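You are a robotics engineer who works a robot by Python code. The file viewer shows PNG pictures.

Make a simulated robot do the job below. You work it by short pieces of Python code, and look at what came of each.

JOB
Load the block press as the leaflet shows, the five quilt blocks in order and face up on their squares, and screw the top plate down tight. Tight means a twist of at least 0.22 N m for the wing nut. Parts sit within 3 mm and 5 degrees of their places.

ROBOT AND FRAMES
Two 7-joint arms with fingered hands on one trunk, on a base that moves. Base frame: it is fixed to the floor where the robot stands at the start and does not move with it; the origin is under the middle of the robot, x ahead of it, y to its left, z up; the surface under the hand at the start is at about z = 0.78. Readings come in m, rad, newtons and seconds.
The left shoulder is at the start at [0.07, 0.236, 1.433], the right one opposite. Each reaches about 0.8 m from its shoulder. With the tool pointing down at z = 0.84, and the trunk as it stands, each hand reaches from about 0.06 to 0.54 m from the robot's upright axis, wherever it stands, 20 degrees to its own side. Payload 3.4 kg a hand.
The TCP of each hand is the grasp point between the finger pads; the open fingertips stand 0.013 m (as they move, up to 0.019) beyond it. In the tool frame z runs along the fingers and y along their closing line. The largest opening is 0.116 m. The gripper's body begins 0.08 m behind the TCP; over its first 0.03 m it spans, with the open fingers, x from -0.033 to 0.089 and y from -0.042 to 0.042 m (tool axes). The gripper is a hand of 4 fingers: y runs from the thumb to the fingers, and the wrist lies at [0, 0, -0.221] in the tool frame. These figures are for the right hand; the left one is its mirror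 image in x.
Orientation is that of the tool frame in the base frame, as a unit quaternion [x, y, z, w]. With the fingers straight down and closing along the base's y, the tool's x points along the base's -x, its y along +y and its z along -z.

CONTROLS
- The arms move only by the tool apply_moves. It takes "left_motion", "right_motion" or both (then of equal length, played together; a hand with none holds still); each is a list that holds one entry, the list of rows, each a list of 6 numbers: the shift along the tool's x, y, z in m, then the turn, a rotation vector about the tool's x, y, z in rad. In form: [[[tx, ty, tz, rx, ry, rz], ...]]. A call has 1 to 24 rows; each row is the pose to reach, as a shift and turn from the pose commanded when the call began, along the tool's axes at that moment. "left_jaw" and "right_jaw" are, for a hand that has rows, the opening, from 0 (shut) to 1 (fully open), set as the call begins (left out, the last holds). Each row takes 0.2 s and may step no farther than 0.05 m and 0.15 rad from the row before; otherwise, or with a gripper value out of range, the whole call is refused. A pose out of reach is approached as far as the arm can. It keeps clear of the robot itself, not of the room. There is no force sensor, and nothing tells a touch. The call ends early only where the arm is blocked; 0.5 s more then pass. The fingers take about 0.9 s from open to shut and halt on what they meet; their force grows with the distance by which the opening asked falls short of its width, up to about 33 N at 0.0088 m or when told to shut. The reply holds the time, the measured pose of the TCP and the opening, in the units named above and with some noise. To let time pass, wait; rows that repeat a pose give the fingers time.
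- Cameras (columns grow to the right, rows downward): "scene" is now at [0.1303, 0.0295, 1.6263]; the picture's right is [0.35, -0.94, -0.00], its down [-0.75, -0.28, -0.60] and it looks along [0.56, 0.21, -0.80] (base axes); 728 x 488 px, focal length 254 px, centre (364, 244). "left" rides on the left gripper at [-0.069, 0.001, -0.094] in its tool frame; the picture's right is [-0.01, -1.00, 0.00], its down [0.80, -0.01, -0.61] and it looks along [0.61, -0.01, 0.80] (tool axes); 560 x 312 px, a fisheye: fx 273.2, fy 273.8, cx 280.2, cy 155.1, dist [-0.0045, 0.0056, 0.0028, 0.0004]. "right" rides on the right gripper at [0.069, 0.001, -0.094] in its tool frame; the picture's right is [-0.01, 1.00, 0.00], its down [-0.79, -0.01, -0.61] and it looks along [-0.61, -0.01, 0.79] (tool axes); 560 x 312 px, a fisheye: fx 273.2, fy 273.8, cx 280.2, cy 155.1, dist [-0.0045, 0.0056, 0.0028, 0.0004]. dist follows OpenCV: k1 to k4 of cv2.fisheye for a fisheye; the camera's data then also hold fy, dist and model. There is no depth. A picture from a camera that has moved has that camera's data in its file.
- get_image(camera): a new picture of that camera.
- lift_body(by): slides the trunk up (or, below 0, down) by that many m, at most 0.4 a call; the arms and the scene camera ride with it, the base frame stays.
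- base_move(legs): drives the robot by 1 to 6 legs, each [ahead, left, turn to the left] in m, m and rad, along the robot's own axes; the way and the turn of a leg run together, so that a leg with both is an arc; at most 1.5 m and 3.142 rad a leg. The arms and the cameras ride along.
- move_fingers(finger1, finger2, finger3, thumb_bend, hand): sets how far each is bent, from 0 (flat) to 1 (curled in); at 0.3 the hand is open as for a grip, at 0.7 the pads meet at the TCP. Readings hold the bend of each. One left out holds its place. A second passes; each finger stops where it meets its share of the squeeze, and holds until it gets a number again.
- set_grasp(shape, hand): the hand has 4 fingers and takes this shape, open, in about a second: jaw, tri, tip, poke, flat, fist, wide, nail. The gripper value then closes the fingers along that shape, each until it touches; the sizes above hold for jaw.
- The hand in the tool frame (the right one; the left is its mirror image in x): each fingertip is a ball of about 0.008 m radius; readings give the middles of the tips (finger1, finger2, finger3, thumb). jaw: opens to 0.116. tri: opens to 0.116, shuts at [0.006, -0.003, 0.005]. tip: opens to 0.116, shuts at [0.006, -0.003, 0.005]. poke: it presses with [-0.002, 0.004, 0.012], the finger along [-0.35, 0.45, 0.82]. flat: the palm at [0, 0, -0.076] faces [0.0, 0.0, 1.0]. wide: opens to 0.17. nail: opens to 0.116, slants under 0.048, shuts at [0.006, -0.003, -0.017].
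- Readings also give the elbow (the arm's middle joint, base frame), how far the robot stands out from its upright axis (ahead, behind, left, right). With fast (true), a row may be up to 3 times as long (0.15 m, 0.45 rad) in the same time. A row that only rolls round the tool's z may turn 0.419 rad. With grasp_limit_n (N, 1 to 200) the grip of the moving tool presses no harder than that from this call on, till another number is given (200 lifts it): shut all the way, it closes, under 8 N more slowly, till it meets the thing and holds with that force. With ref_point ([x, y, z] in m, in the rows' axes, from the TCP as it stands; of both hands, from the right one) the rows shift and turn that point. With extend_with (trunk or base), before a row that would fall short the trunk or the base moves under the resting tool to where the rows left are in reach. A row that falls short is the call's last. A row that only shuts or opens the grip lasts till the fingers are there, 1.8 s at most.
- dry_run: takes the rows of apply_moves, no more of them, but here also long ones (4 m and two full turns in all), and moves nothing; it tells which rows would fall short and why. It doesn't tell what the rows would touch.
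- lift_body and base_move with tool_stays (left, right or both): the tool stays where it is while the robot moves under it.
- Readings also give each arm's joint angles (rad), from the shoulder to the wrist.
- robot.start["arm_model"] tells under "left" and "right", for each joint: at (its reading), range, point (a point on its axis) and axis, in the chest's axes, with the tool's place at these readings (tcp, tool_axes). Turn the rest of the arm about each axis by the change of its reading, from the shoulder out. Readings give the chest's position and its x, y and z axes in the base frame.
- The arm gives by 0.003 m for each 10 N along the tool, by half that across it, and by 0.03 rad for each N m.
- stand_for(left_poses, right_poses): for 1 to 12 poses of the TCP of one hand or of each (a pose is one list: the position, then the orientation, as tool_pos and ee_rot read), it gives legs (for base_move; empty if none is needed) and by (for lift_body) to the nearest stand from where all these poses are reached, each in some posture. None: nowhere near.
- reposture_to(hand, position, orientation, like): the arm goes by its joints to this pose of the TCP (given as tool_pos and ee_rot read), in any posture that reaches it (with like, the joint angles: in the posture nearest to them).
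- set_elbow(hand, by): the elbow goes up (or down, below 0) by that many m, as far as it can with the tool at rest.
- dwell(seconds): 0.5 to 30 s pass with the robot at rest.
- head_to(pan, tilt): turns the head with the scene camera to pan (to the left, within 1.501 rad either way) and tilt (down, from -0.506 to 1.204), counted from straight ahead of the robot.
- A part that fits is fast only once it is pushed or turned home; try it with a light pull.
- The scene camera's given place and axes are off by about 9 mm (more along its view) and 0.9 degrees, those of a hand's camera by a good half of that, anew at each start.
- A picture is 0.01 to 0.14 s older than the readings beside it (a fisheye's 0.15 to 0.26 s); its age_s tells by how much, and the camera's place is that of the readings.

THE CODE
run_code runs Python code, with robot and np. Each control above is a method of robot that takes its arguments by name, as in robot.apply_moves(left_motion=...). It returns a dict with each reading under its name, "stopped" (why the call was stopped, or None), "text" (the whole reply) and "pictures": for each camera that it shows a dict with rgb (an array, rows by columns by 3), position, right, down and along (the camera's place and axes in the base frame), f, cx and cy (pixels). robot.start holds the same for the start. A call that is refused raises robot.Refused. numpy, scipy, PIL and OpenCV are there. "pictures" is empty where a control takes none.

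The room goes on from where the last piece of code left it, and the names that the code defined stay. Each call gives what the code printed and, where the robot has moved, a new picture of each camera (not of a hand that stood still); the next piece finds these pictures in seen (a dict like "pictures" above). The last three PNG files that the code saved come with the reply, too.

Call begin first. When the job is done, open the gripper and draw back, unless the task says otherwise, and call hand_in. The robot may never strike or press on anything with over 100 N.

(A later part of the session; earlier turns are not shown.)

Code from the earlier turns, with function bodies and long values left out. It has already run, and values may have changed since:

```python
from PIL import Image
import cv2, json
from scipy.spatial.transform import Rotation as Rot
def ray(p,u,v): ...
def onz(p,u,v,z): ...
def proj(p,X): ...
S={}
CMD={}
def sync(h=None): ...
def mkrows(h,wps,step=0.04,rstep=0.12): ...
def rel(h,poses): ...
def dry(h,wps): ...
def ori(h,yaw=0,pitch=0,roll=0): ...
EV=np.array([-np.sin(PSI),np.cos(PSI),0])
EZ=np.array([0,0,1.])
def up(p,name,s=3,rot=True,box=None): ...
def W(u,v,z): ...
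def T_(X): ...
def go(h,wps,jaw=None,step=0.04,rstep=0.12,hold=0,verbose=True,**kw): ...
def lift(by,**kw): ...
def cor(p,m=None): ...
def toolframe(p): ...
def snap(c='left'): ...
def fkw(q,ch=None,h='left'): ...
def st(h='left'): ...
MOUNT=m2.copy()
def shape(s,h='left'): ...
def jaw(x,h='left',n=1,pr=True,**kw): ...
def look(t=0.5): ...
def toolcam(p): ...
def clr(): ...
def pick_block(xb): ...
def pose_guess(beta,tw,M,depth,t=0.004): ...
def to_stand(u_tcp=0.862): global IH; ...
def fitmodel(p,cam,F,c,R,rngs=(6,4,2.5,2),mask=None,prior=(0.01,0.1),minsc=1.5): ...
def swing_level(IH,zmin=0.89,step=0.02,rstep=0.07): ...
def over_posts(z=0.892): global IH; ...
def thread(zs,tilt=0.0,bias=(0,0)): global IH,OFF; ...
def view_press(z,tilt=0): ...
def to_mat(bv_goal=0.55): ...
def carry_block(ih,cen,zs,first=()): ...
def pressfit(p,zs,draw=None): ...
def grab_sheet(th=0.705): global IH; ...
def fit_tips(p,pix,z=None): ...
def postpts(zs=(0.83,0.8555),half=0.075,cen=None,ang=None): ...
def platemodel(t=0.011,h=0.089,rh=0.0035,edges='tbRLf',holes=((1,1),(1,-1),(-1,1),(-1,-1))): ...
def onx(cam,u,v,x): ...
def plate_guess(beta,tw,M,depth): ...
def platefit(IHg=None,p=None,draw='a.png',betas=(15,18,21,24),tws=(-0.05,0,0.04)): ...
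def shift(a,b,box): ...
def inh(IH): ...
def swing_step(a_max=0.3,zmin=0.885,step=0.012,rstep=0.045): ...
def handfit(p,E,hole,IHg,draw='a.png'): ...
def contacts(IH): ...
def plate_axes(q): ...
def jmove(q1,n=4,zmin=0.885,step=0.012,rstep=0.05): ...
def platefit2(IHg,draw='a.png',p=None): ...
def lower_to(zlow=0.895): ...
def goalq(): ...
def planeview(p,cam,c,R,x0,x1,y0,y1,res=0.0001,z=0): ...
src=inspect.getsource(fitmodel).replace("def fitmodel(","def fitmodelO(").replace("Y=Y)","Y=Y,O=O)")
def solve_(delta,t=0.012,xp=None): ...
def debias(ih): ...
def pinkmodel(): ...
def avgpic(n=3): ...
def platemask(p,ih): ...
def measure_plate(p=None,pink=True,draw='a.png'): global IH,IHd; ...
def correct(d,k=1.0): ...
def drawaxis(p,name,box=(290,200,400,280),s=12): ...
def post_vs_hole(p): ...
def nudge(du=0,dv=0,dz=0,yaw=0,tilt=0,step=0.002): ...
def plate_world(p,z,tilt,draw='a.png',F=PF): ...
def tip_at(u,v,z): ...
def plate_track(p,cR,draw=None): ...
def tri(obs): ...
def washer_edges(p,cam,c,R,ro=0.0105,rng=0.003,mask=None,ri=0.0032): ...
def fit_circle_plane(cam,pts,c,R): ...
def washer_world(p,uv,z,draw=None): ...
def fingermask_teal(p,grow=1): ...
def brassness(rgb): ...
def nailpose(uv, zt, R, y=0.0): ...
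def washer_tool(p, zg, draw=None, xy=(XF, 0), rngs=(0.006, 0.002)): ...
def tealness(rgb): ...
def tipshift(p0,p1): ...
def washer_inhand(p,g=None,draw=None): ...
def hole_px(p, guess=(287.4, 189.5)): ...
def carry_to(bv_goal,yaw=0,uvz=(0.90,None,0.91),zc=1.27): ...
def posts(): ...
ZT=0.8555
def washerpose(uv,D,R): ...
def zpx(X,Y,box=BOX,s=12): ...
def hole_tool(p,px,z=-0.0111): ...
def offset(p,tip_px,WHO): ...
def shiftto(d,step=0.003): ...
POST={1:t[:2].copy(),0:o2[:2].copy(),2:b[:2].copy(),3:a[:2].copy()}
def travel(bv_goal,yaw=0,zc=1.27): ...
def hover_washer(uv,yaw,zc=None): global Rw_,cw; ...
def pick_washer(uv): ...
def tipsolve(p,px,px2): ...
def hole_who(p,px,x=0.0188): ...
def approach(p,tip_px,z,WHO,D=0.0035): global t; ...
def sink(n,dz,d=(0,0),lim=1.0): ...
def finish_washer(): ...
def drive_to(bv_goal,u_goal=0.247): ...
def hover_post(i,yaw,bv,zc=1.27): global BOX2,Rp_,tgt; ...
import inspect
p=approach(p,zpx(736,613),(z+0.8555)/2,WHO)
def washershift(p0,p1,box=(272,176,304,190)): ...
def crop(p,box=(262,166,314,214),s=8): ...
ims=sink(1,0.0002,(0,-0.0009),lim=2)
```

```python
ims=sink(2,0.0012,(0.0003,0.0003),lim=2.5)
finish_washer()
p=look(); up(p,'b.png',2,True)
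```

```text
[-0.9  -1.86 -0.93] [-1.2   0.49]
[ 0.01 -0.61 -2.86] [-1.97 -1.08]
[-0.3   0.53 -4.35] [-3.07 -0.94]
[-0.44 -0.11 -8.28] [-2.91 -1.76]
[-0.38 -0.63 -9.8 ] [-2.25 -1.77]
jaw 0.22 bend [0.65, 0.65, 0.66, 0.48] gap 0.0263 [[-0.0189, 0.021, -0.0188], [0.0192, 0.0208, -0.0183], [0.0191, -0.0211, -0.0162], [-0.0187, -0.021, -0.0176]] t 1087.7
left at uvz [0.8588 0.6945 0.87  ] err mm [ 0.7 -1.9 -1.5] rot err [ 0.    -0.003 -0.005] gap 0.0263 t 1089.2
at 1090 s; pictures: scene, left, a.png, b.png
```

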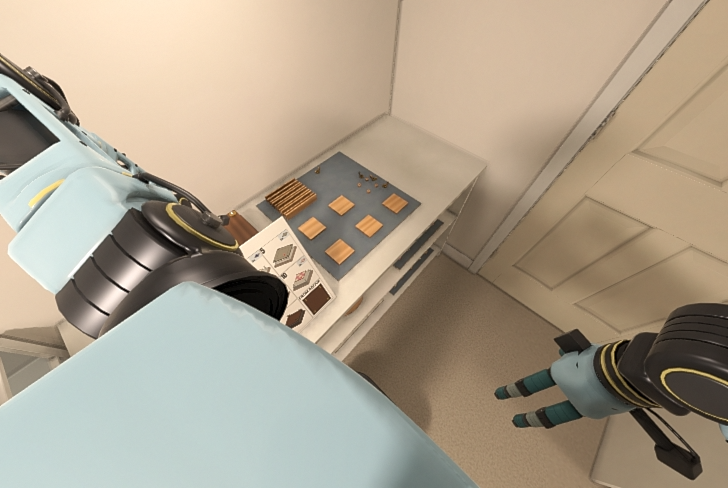

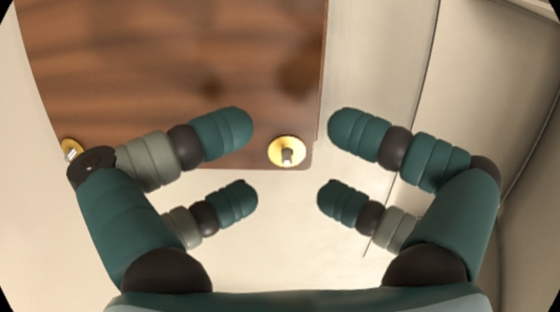

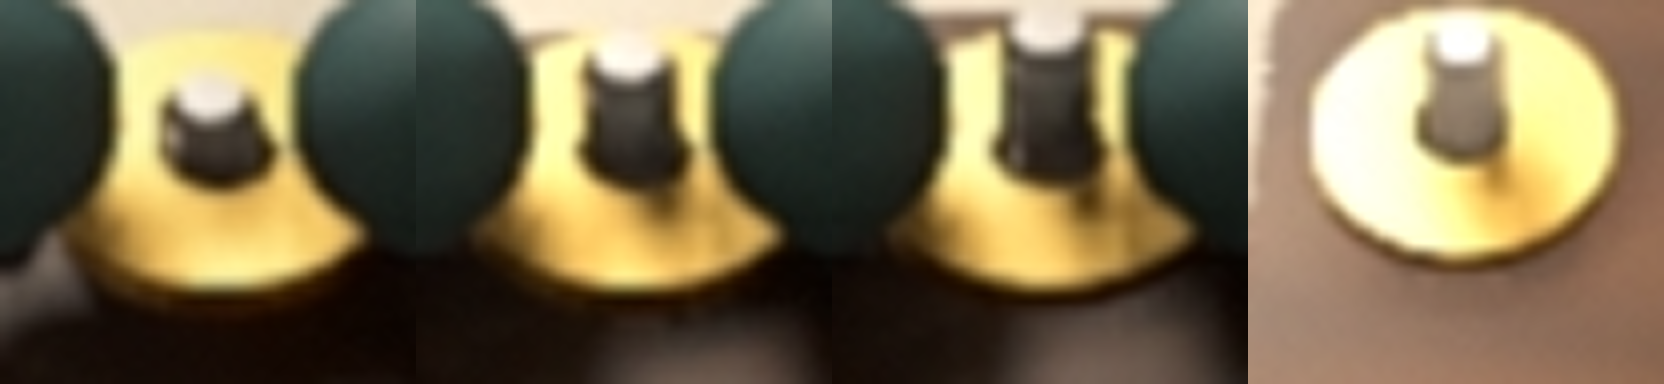

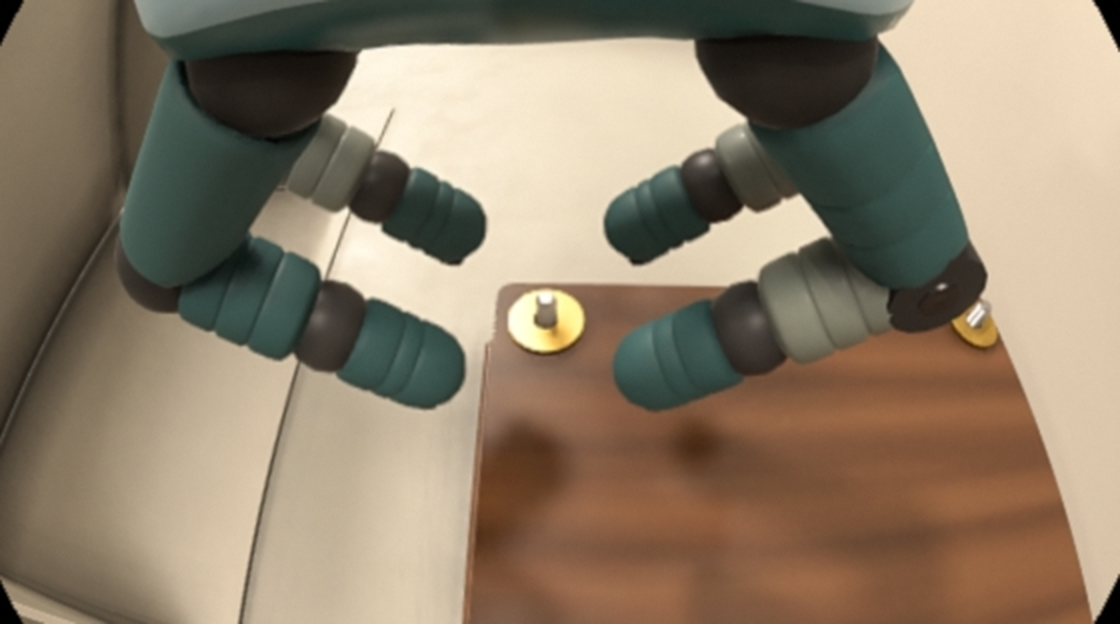

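```python
travel(0.28,yaw=np.pi/2,zc=1.27)
shape('jaw')
R=ori('left',np.pi/2)
go('left',[(W(0.845,0.085,0.87),R),(W(0.845,0.085,0.838),R,0.012)],hold=1); st()
pn1=avgpic(3); up(pn1,'a.png',3,True)
```

```text
chest [0.2551 0.7956 1.2729]
q [0.452, 2.135, -1.723, 1.655, 2.484, -0.541, 0.517] elbow [0.7361 0.7747 1.3783] chest z 1.2729
base u,v,h [ 0.2394  0.2759 -1.577 ] t 1096.8
tool [0.8885 0.1912 0.9084] leaflet 0.381
jaw bend [0.31, 0.31, 0.31, 0.31] gap 0.1144 [[-0.0187, 0.0644, 0.0046], [0.0191, 0.0647, 0.0048], [0.0183, -0.0638, 0.0036], [-0.0177, -0.0652, 0.005]]
left at uvz [0.8465 0.0847 0.8387] err mm [ 1.5 -0.3  0.7] rot err [0.    0.    0.006] gap 0.1159 t 1099.6
q [0.103, 1.868, -1.279, 1.62, 2.159, -0.461, 1.031] elbow [0.7472 0.2017 1.3276] chest z 1.271
at 1100 s; pictures: scene, right, left, a.png
```

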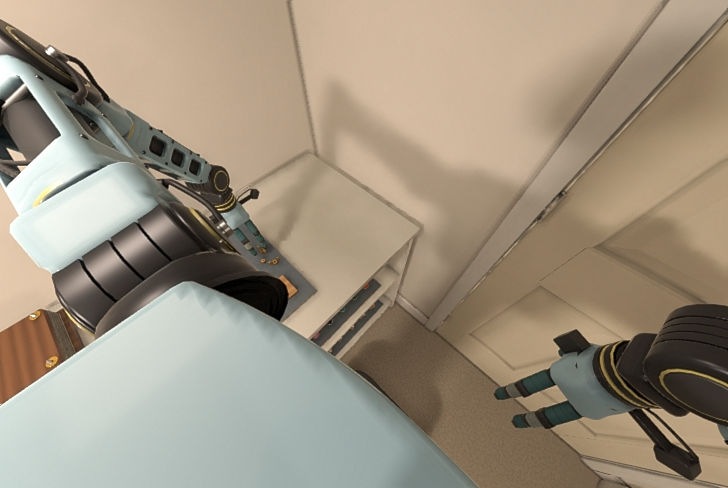

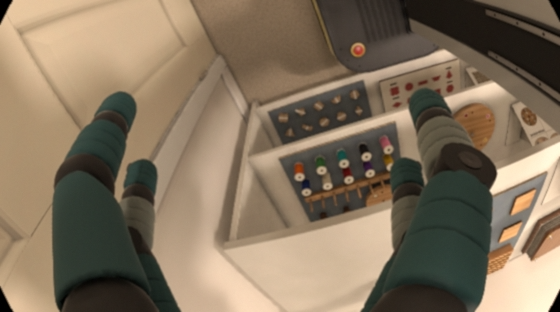

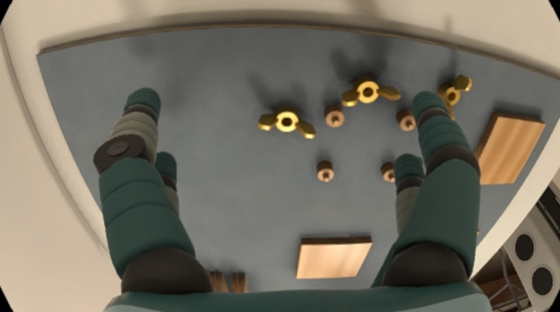

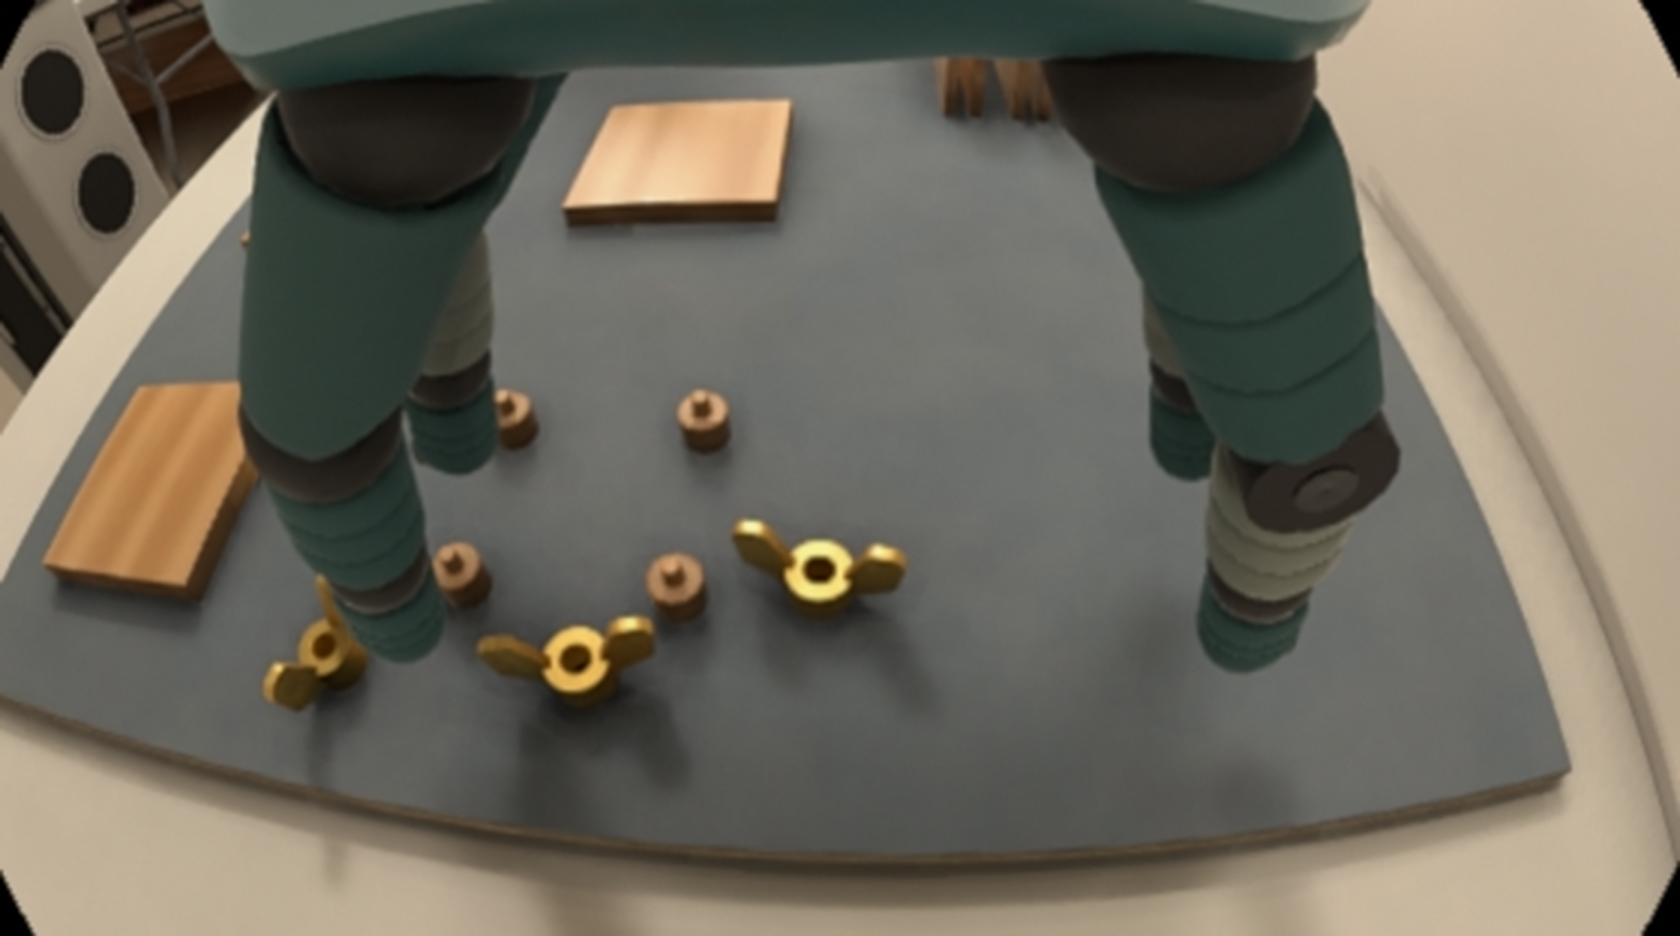

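```python
def zoomat(p,X,half=40,s=10):
    px=proj(cor(p),[X])[0]; b=(int(px[0])-half,int(px[1])-half*3//4,int(px[0])+half,int(px[1])+half*3//4)
    return cv2.resize(p['rgb'][b[1]:b[3],b[0]:b[2]][::-1,::-1],None,fx=s,fy=s,interpolation=cv2.INTER_CUBIC),b
go('left',[(W(0.855,0.035,0.838),R,0.015),(W(0.855,0.025,0.822),R,0.008)],hold=1)
pn2=avgpic(4)
R2=ori('left',np.radians(-17))
go('left',[(W(0.855,0.025,0.85),R,0.012),(W(0.838,0.100,0.85),R2,0.015),(W(0.838,0.100,0.832),R2,0.008)],hold=1); st()
pn3=avgpic(4)
Xn=W(0.845,0.098,0.80)
z1,b1=zoomat(pn1,Xn); z2,b2=zoomat(pn2,Xn); z3,b3=zoomat(pn3,Xn); print(b1,b2,b3)
Image.fromarray(z1).save('a.png');Image.fromarray(z2).save('b.png');Image.fromarray(z3).save('c.png')
```

```text
left at uvz [0.8561 0.0226 0.8221] err mm [ 1.1 -2.4  0.1] rot err [0.    0.    0.006] gap 0.1159 t 1102.0
left at uvz [0.8389 0.099  0.8334] err mm [ 0.9 -1.   1.4] rot err [-0.002 -0.002  0.001] gap 0.1159 t 1107.4
q [0.346, 1.868, -1.499, 1.66, 2.021, -0.459, -0.764] elbow [0.7478 0.2202 1.3215] chest z 1.271
(247, 94, 327, 154) (259, 182, 339, 242) (247, 87, 327, 147)
at 1108 s; pictures: scene, left, a.png, b.png, c.png
```

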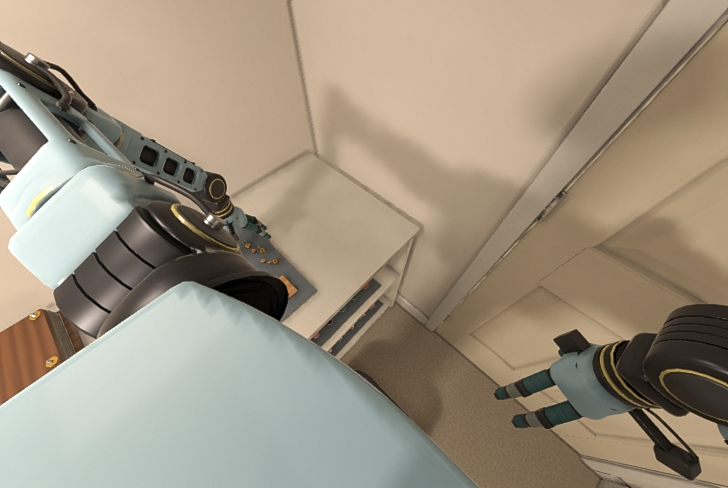

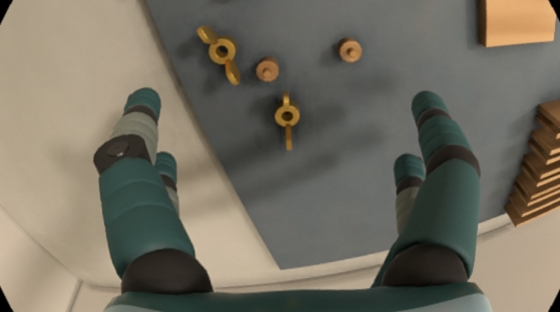

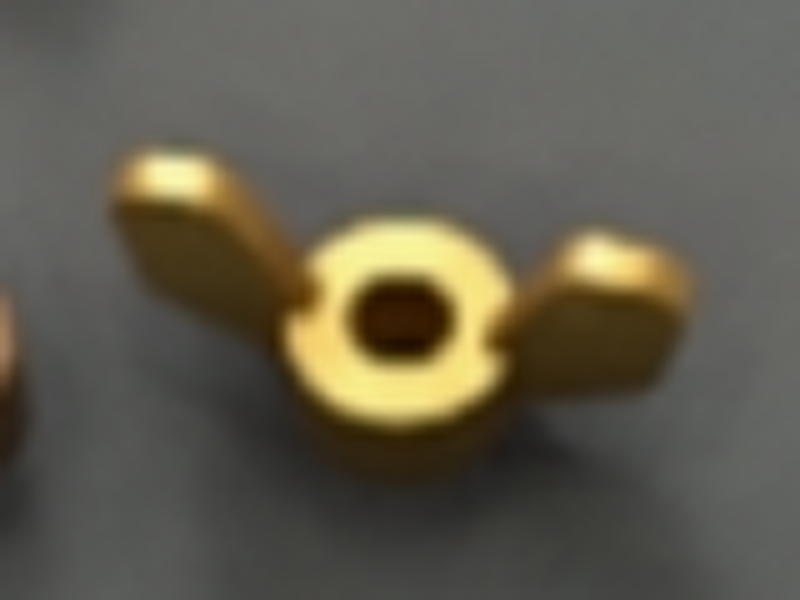

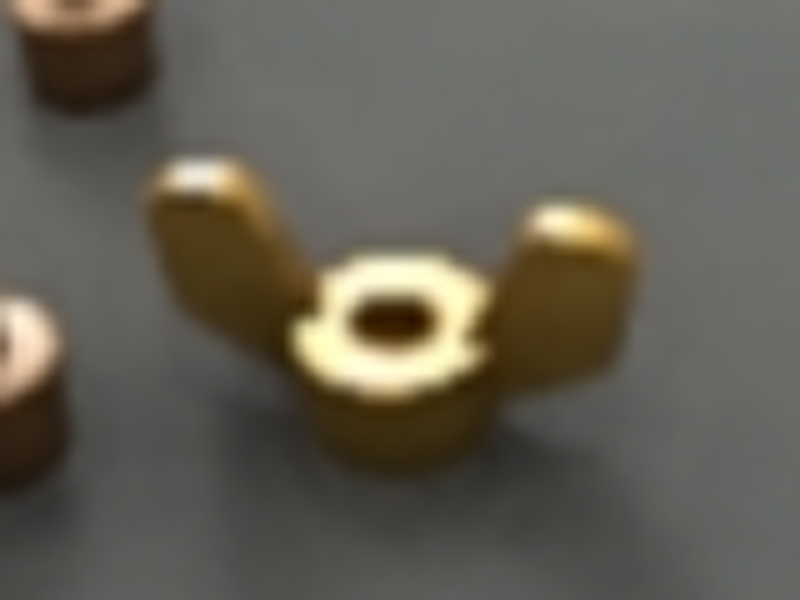

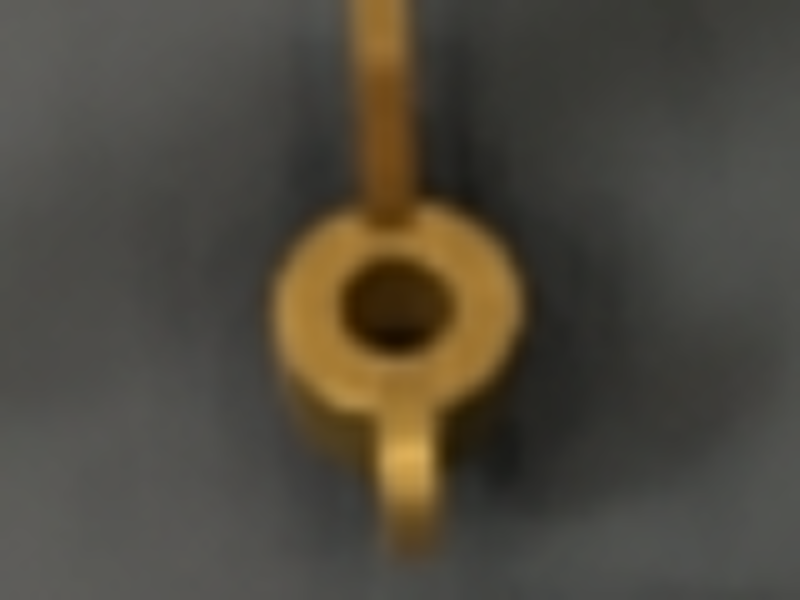

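```python
zz=lambda X,Y,b: zpx(X,Y,b,10)
c,res=tri([(pn1,zz(400,320,b1)),(pn2,zz(393,321,b2)),(pn3,zz(398,306,b3))]); print('hub top',c,res)
wl,res=tri([(pn1,zz(172,172,b1)),(pn2,zz(198,174,b2))]); print('wing -u top',wl,res)
wr,res=tri([(pn1,zz(600,257,b1)),(pn2,zz(558,218,b2))]); print('wing +u top',wr,res)
ang=np.arctan2(wr[1]-wl[1],wr[0]-wl[0]); print('angle',np.degrees(ang))
cam=cor(pn3); zt=c[2]
print('hub OD',np.linalg.norm(onz(cam,*zz(272,308,b3),zt)-onz(cam,*zz(526,305,b3),zt)),'ID',np.linalg.norm(onz(cam,*zz(340,306,b3),zt)-onz(cam,*zz(456,305,b3),zt)),'wing t',np.linalg.norm(onz(cam,*zz(378,460,b3),zt+0.011)-onz(cam,*zz(438,460,b3),zt+0.011)))
def onplane(p,px,X0,n):
    cam=cor(p); d=ray(cam,*px); o=np.array(cam['position']); return o+d*((X0-o)@n)/(d@n)
e1=W(np.cos(ang),np.sin(ang),0); n=W(-np.sin(ang),np.cos(ang),0); X0=W(*c)-0.0015*n
c2=T_(onz(cor(pn2),*zz(393,321,b2),c[2])); X0=W(*c2)-0.0015*n
for X,Y in [(300,325),(240,215),(200,192),(160,205),(148,215),(175,305),(290,380),(490,345),(530,250),(570,240),(625,255),(632,275),(615,372),(500,405)]:
    Q=onplane(pn2,zz(X,Y,b2),X0,n); print((X,Y),'r',round((Q-X0)@e1*1e3,1),'h',round((Q[2]-c[2])*1e3,1))
print('hub bottom',onplane(pn2,zz(398,475,b2),W(*c2)-0.0065*EV,EV)[2]-c[2])
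```

```text
hub top [0.8453 0.0974 0.7975] [0.09, 0.07, 0.03]
wing -u top [0.8322 0.1008 0.8082] [0.08, 0.08]
wing +u top [0.857  0.095  0.8088] [0.03, 0.03]
angle -13.177934176786366
hub OD 0.014562575648429664 ID 0.006648745583580073 wing t 0.003058587313580685
(300, 325) r -6.4 h -0.3
(240, 215) r -10.0 h 9.0
(200, 192) r -12.7 h 10.6
(160, 205) r -15.9 h 9.0
(148, 215) r -16.9 h 7.9
(175, 305) r -15.8 h -0.2
(290, 380) r -7.6 h -5.8
(490, 345) r 7.5 h 0.5
(530, 250) r 10.5 h 9.6
(570, 240) r 13.2 h 11.0
(625, 255) r 16.9 h 10.5
(632, 275) r 17.4 h 8.8
(615, 372) r 16.3 h -0.1
(500, 405) r 8.0 h -5.0
hub bottom -0.008756875473055148
at 1108 s; pictures: none, as the robot has not moved
```

```python
NH=0.0087
def nutpts(c,ang):
    # c: uvz of hub-top centre; returns list of polylines (world)
    e1=W(np.cos(ang),np.sin(ang),0); n=W(-np.sin(ang),np.cos(ang),0); C=W(*c); L=[]
    a=np.linspace(0,2*np.pi,33)[:,None]
    for r,h in ((0.007,0),(0.0032,0),(0.007,-NH)): L.append(C+r*(np.cos(a)*e1+np.sin(a)*n)+h*EZ)
    prof=np.array([(6.5,0),(10.2,9.2),(12.8,11),(16.3,10),(17.2,8.3),(16,0),(7.5,-5.5)])*1e-3
    for s in (1,-1):
        for y in (0.0015,-0.0015): L.append(C+s*prof[:,:1]*e1+prof[:,1:]*EZ+y*n)
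    return L
def drawnut(p,c,ang,half=48,s=8,lines=True):
    cam=cor(p); px=proj(cam,[W(*c)+0.003*EZ])[0]; b=(int(px[0])-half,int(px[1])-half,int(px[0])+half,int(px[1])+half)
    im=cv2.resize(p['rgb'][b[1]:b[3],b[0]:b[2]],None,fx=s,fy=s,interpolation=cv2.INTER_CUBIC).copy()
    if lines:
        for l in nutpts(c,ang):
            q=(proj(cam,l)-b[:2]+0.5)*s; cv2.polylines(im,[np.round(q*4).astype(np.int32)],False,(255,0,0),1,cv2.LINE_AA,2)
    return im[::-1,::-1],b
R=ori('left',np.pi/2)
go('left',[(W(0.838,0.100,0.86),None,0.012),(W(0.92,0.19,0.87),R,0.02)],hold=1)
lift(1.235-S['chest position'][2],tool_stays='left')
print(dry('left',[(W(0.996,0.197,0.85),R),(W(0.996,0.197,0.805),R)])['text'])
```

```text
left at uvz [0.9207 0.1897 0.8712] err mm [ 0.7 -0.3  1.2] rot err [-0.004  0.001  0.004] gap 0.1159 t 1112.3
chest [0.243  0.2752 1.2355]
every row is in reach
left fingertips at the last pose, as now bent (base frame): [[1.074, 0.084, 0.8], [1.077, 0.122, 0.8], [0.945, 0.134, 0.801], [0.942, 0.097, 0.8]]
every row is in reach
left fingertips at the last pose, as now bent (base frame): [[1.074, 0.084, 0.8], [1.077, 0.122, 0.8], [0.945, 0.134, 0.801], [0.942, 0.097, 0.8]]
at 1114 s; pictures: scene, right, left
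```

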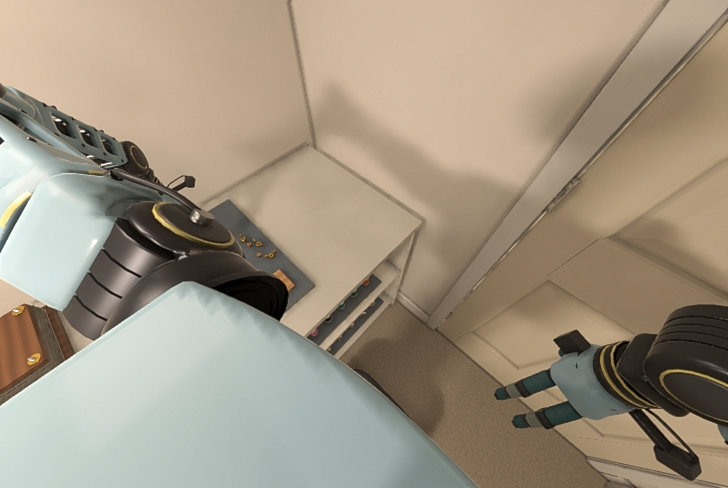

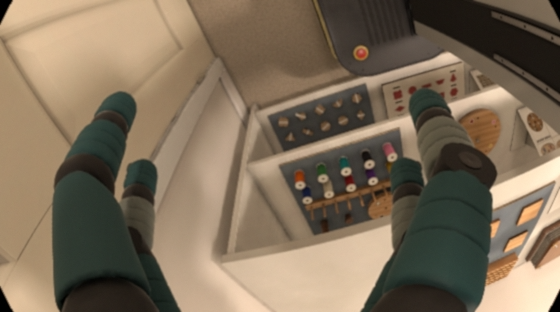

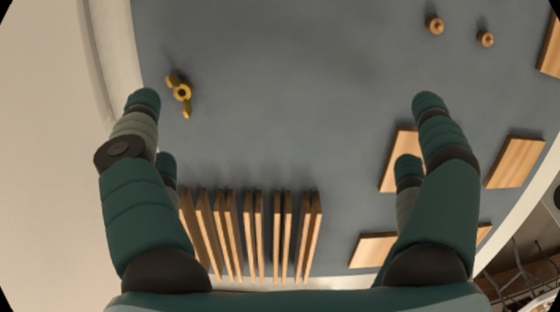

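```python
jaw(0.25,n=4)
R=ori('left',np.radians(105))
go('left',[(W(0.996,0.197,0.86),R,0.02),(W(0.996,0.197,0.835),R,0.008)],hold=1); st()
p=avgpic(3)
im,b=drawnut(p,(0.996,0.197,0.7975),np.radians(105)); Image.fromarray(im).save('a.png'); print(b)
```

```text
jaw 0.25 bend [0.6, 0.6, 0.6, 0.61] gap 0.0277 [[-0.0194, 0.0232, 0.0057], [0.0189, 0.0219, 0.0046], [0.0188, -0.022, 0.0053], [-0.0186, -0.0218, 0.0044]] t 1116.1
left at uvz [0.996  0.1955 0.8354] err mm [-0.  -1.5  0.4] rot err [ 0.006 -0.002 -0.002] gap 0.0277 t 1118.2
q [0.867, 1.737, -2.147, 0.871, 2.738, -0.852, 0.445] elbow [0.7513 0.2288 1.238 ] chest z 1.2358
(239, 61, 335, 157)
at 1119 s; pictures: scene, left, a.png
```

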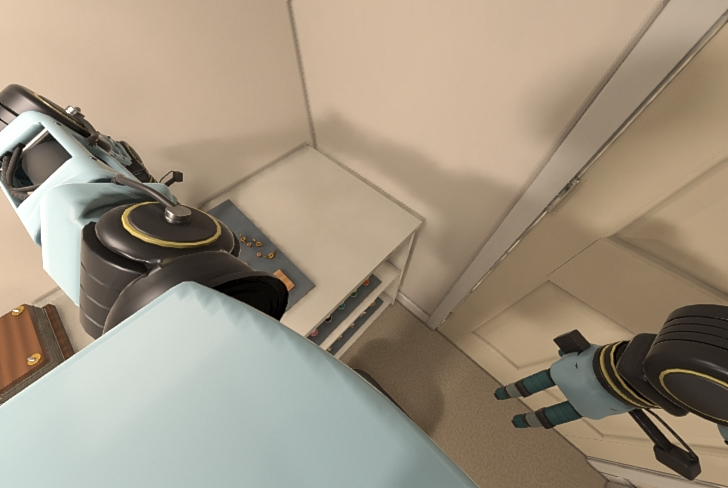

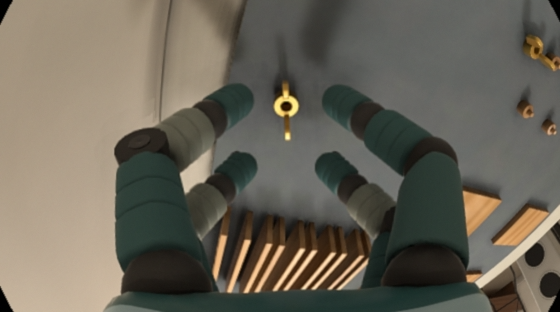

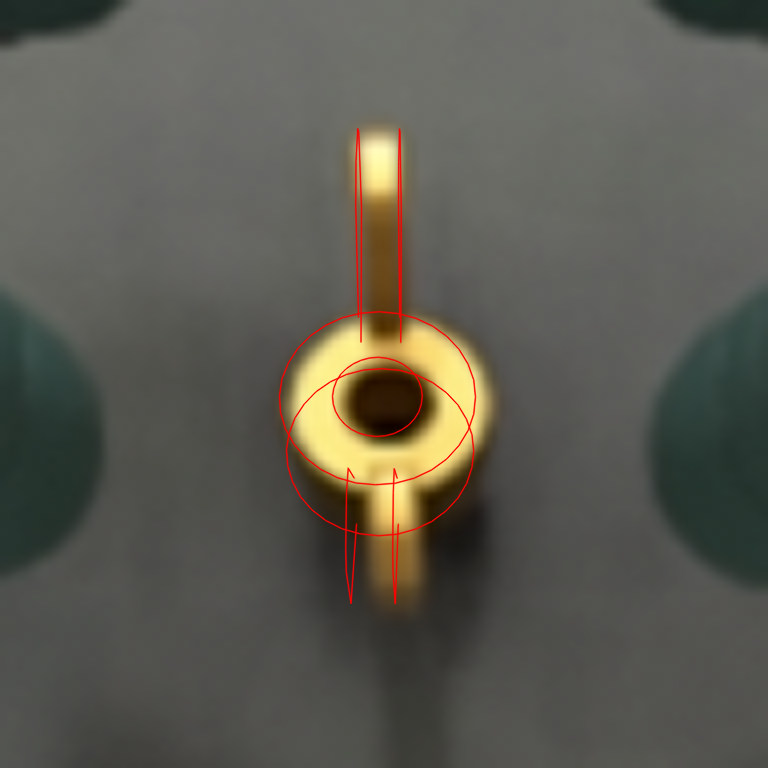

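```python
zn=lambda X,Y,b,s=8: zpx(X,Y,b,s)
c=T_(onz(cor(p),*zn(390,404,b),0.7975)); print(c)
an=np.radians(108); R=ori('left',an)
go('left',[(W(c[0],c[1],0.82),R,0.005),(W(c[0],c[1],0.8085),R,0.003)],hold=2)
p=avgpic(3); Pt,Rt=toolframe(p); print(T_(Pt))
im,b=drawnut(p,c,an); Image.fromarray(im).save('a.png'); print(b)
```

```text
[0.997  0.1967 0.7975]
left at uvz [0.9962 0.1954 0.8087] err mm [-0.8 -1.3  0.2] rot err [ 0.001 -0.003 -0.006] gap 0.0277 t 1121.0
[0.997  0.195  0.8092]
(237, 85, 333, 181)
at 1121 s; pictures: scene, left, a.png
```

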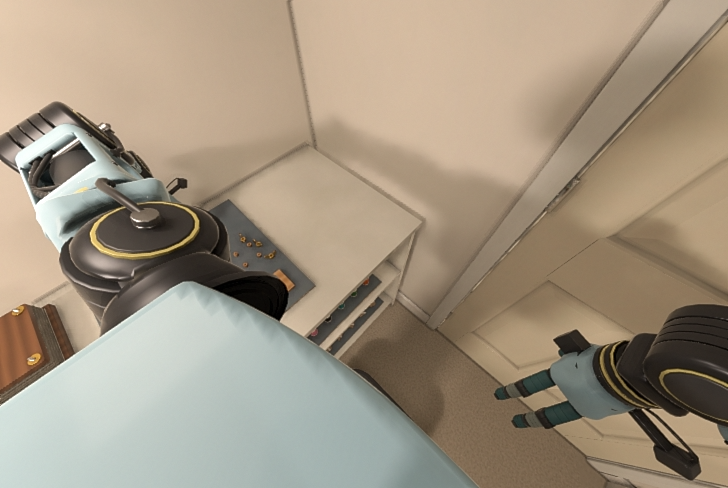

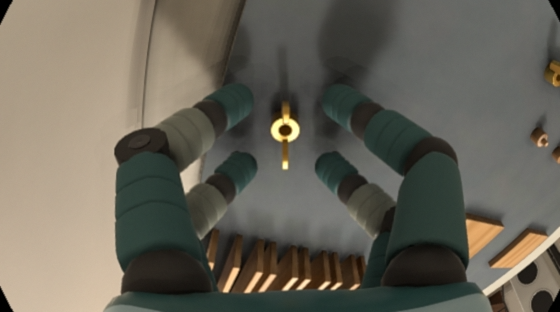

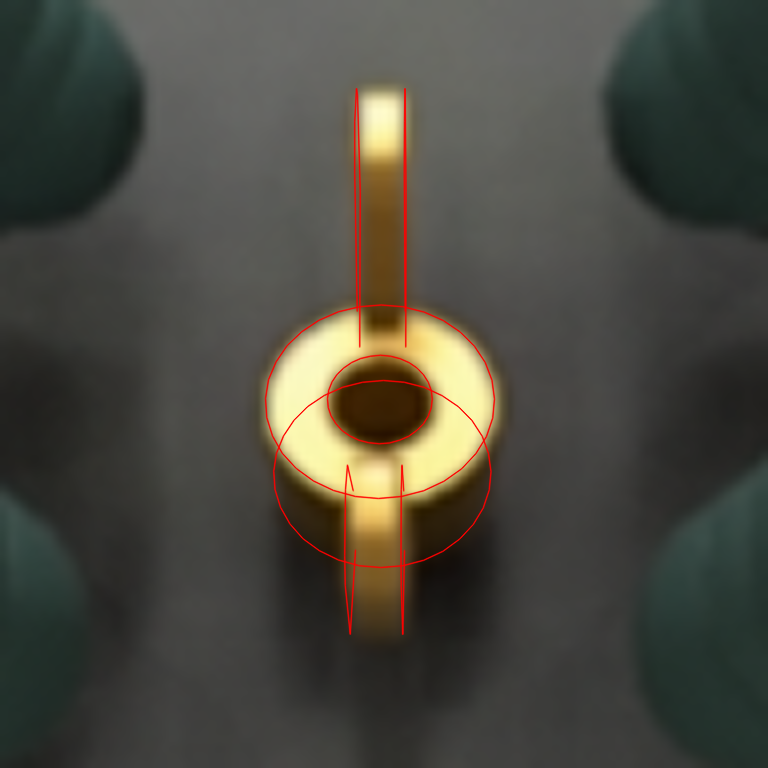

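```python
shiftto([-0.0004,0.0014,0])
p=avgpic(2); Pt,Rt=toolframe(p); print(T_(Pt), 'nut in tool', Rt.T@(W(*c)-Pt))
im0,b=drawnut(p,c,an)
jaw(0.0,n=1,grasp_limit_n=10)
p=avgpic(2); print(S['left_bend'],S['left_fingertips'])
im,b=drawnut(p,c,an); Image.fromarray(np.hstack([im0,im])).save('a.png'); print(b)
```

```text
[0.9966 0.1971 0.809 ] nut in tool [-0.0005  0.0003  0.0115]
jaw 0.0 bend [0.69, 0.7, 0.71, 0.7] gap 0.0001 [[-0.0181, 0.0093, 0.0055], [0.0191, 0.0082, 0.0042], [0.0188, -0.0055, 0.0037], [-0.0185, -0.0044, 0.0035]] t 1124.7
[0.69, 0.7, 0.71, 0.7] [[-0.0181, 0.0093, 0.0055], [0.0191, 0.0082, 0.0042], [0.0188, -0.0055, 0.0037], [-0.0185, -0.0044, 0.0035]]
(237, 82, 333, 178)
at 1125 s; pictures: scene, left, a.png
```

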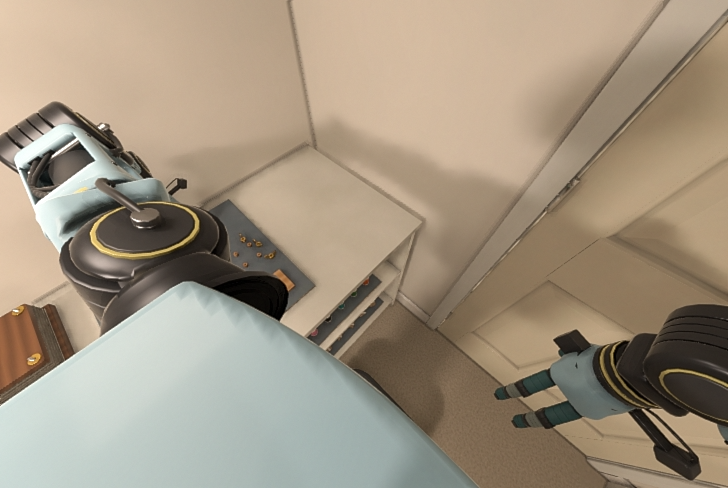

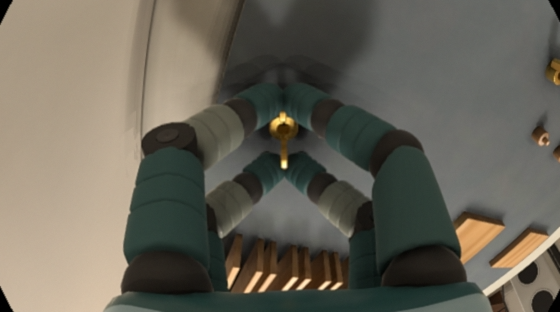

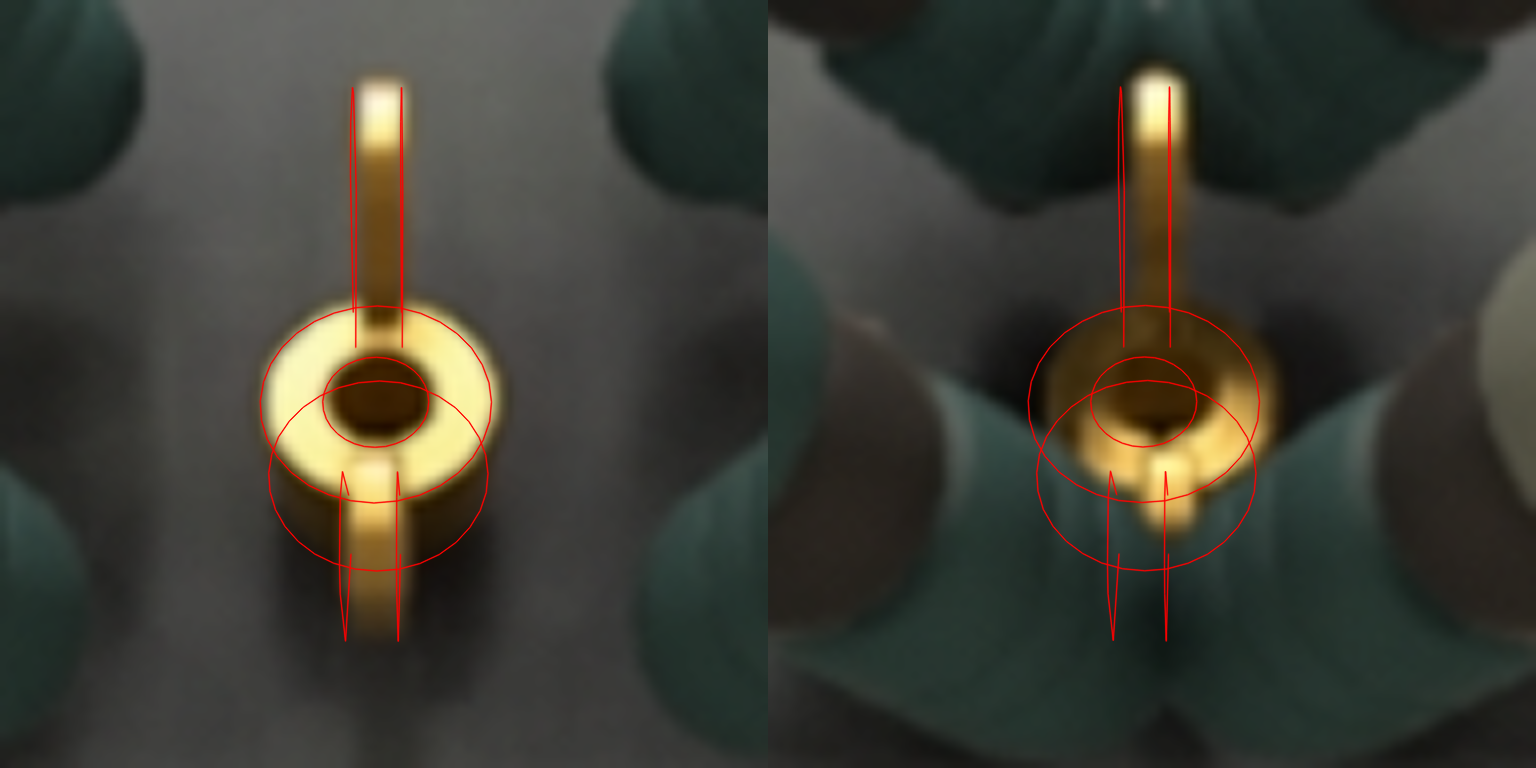

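```python
def tcrop(p,box=(245,90,325,185),s=7): return cv2.resize(p['rgb'][box[1]:box[3],box[0]:box[2]][::-1,::-1],None,fx=s,fy=s,interpolation=cv2.INTER_CUBIC)
ims=[tcrop(p)]
shiftto([0,0,0.005],0.0025); p=avgpic(2); ims.append(tcrop(p)); print(S['left_bend'],S['left_fingertips'])
Image.fromarray(np.hstack(ims)).save('a.png')
```

```text
[0.69, 0.7, 0.71, 0.7] [[-0.0181, 0.0093, 0.0055], [0.0191, 0.0082, 0.0042], [0.0188, -0.0055, 0.0037], [-0.0185, -0.0044, 0.0035]]
at 1127 s; pictures: scene, left, a.png
```

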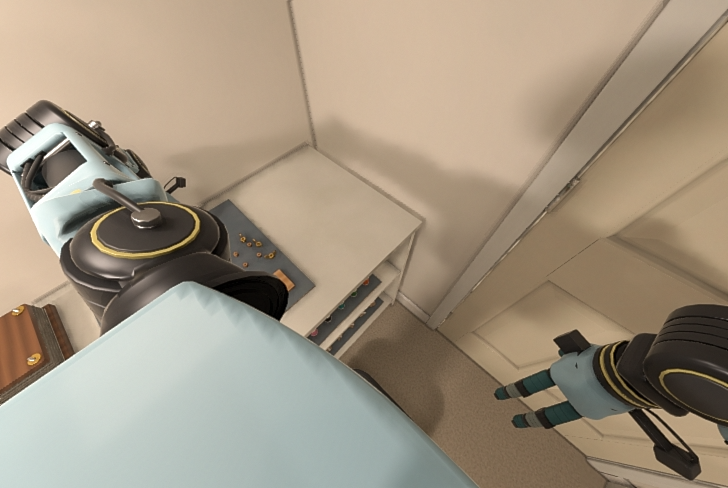

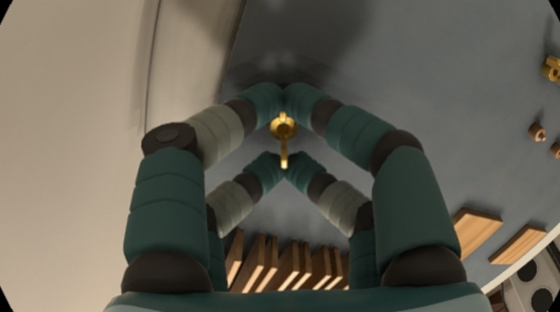

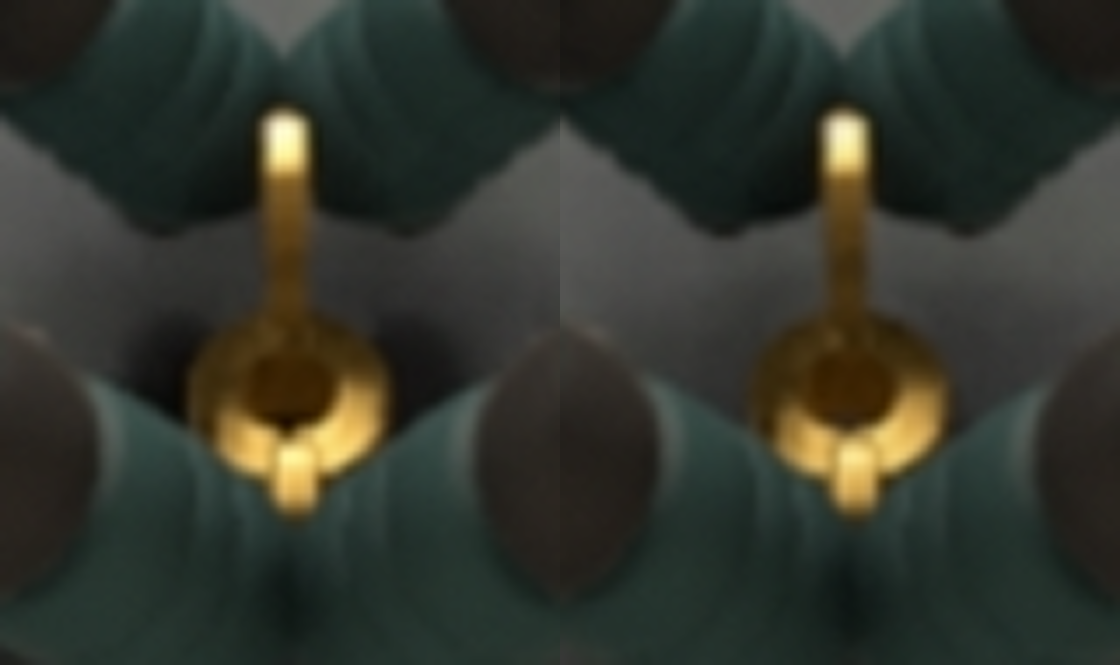

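```python
cam=toolcam(p); hp=zpx(850-560,385,(245,90,325,185),7)
for z in (0.0105,0.011,0.0115): print(onz(cam,*hp,z))
shiftto([0,0,0.03],0.008)
for k in range(5):
    q=look(); Pt,Rt=toolframe(q); print(np.round(T_(Pt)*1e3,2), np.round(T_(S['left_tool_pos'])*1e3,2), np.round(T_((Rot.from_matrix(Rt)*CMD['left'][1].inv()).as_rotvec()),4), S['left_joint angles'])
for k in range(3):
    q=snap(); Pt,Rt=toolframe(q); print(np.round(T_(Pt)*1e3,2), np.round(T_((Rot.from_matrix(Rt)*CMD['left'][1].inv()).as_rotvec()),4))
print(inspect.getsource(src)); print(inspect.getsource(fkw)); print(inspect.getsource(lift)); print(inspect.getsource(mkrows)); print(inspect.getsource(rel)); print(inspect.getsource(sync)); print(MOUNT)
```

```text
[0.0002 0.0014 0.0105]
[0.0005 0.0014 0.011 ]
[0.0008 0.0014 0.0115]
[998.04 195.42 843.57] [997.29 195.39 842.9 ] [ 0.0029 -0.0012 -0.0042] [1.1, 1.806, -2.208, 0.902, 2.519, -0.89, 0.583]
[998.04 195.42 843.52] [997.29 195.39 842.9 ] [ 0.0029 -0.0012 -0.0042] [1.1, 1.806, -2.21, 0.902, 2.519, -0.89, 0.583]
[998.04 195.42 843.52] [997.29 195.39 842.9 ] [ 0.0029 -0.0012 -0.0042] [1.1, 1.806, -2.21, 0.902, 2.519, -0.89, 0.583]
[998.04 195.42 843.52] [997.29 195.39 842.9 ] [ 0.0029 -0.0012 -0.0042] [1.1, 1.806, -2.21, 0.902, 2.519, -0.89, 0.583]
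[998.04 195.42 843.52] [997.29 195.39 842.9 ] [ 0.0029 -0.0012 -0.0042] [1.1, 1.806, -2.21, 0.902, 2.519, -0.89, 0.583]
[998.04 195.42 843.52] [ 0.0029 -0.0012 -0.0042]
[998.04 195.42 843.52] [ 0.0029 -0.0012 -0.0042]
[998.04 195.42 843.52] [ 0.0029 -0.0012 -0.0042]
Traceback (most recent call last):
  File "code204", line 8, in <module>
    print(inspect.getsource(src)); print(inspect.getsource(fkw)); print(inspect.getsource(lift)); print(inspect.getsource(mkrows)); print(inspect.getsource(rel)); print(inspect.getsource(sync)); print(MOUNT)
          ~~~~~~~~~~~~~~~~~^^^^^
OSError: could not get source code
at 1131 s; pictures: scene, left
```

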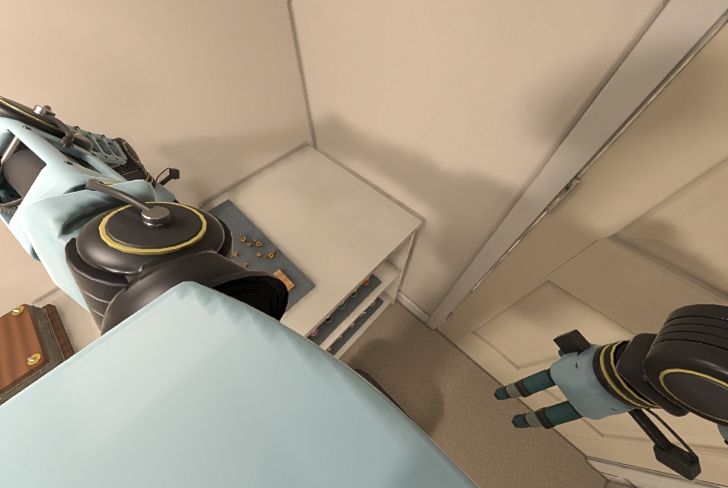

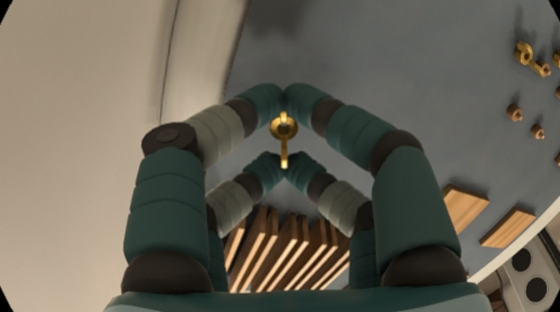

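```python
NT=np.array([0.0005,0.0014,0.011])   # hub top centre in tool
NB=NT+[0,0,NH]
def nutpose(uv,D,R,off=(0,0)): return W(uv[0],uv[1],ZT+D)-R.apply(NB+[off[0],off[1],0])
travel(0.66,np.pi/2,1.33)
R=ori('left',np.pi/2); tgt=POST[2].copy()
for yw in (-90,0,90,180,210):
    Ry=ori('left',np.radians(yw)); print(yw,dry('left',[(nutpose(tgt,0.02,R),R)]+[(nutpose(tgt,0.0,ori('left',np.radians(y))),ori('left',np.radians(y))) for y in np.linspace(90,yw,4)])['text'].split('\n')[0])
go('left',[(nutpose(tgt,0.03,R,(0.022,0.006)),R,0.02),(nutpose(tgt,0.008,R,(0.022,0.006)),R,0.006)],hold=2); st(); print(clr())
p=avgpic(3); up(p,'a.png',3,True)
```

```text
chest [0.2433 0.276  1.3276]
q [0.922, 1.986, -2.007, 1.485, 2.135, -0.621, 0.712] elbow [0.7401 0.281  1.3692] chest z 1.3276
base u,v,h [ 0.2533  0.665  -1.578 ] t 1138.2
tool [0.9095 0.5596 0.9107] leaflet 0.221
every row is in reach
left fingertips at the last pose, as now bent (base frame): [[0.897, 0.512, 0.871], [0.895, 0.474, 0.871], [0.909, 0.473, 0.871], [0.911, 0.51, 0.87]]
-90 every row is in reach
every row is in reach
left fingertips at the last pose, as now bent (base frame): [[0.883, 0.486, 0.871], [0.921, 0.484, 0.871], [0.922, 0.498, 0.871], [0.885, 0.5, 0.87]]
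0 every row is in reach
every row is in reach
left fingertips at the last pose, as now bent (base frame): [[0.909, 0.472, 0.871], [0.911, 0.51, 0.871], [0.897, 0.511, 0.871], [0.895, 0.474, 0.87]]
90 every row is in reach
every row is in reach
left fingertips at the last pose, as now bent (base frame): [[0.923, 0.498, 0.871], [0.885, 0.5, 0.871], [0.884, 0.486, 0.871], [0.921, 0.484, 0.87]]
180 every row is in reach
every row is in reach
left fingertips at the last pose, as now bent (base frame): [[0.917, 0.507, 0.871], [0.883, 0.49, 0.871], [0.889, 0.477, 0.871], [0.922, 0.494, 0.87]]
210 every row is in reach
left at uvz [0.8492 0.5464 0.8841] err mm [-0.5  0.2  0.9] rot err [0.001 0.004 0.004] gap 0.0001 t 1140.3
q [0.766, 1.953, -1.955, 1.693, 1.965, -0.442, 0.998] elbow [0.7515 0.6491 1.375 ] chest z 1.3273
0.157
at 1141 s; pictures: scene, right, left, a.png
```

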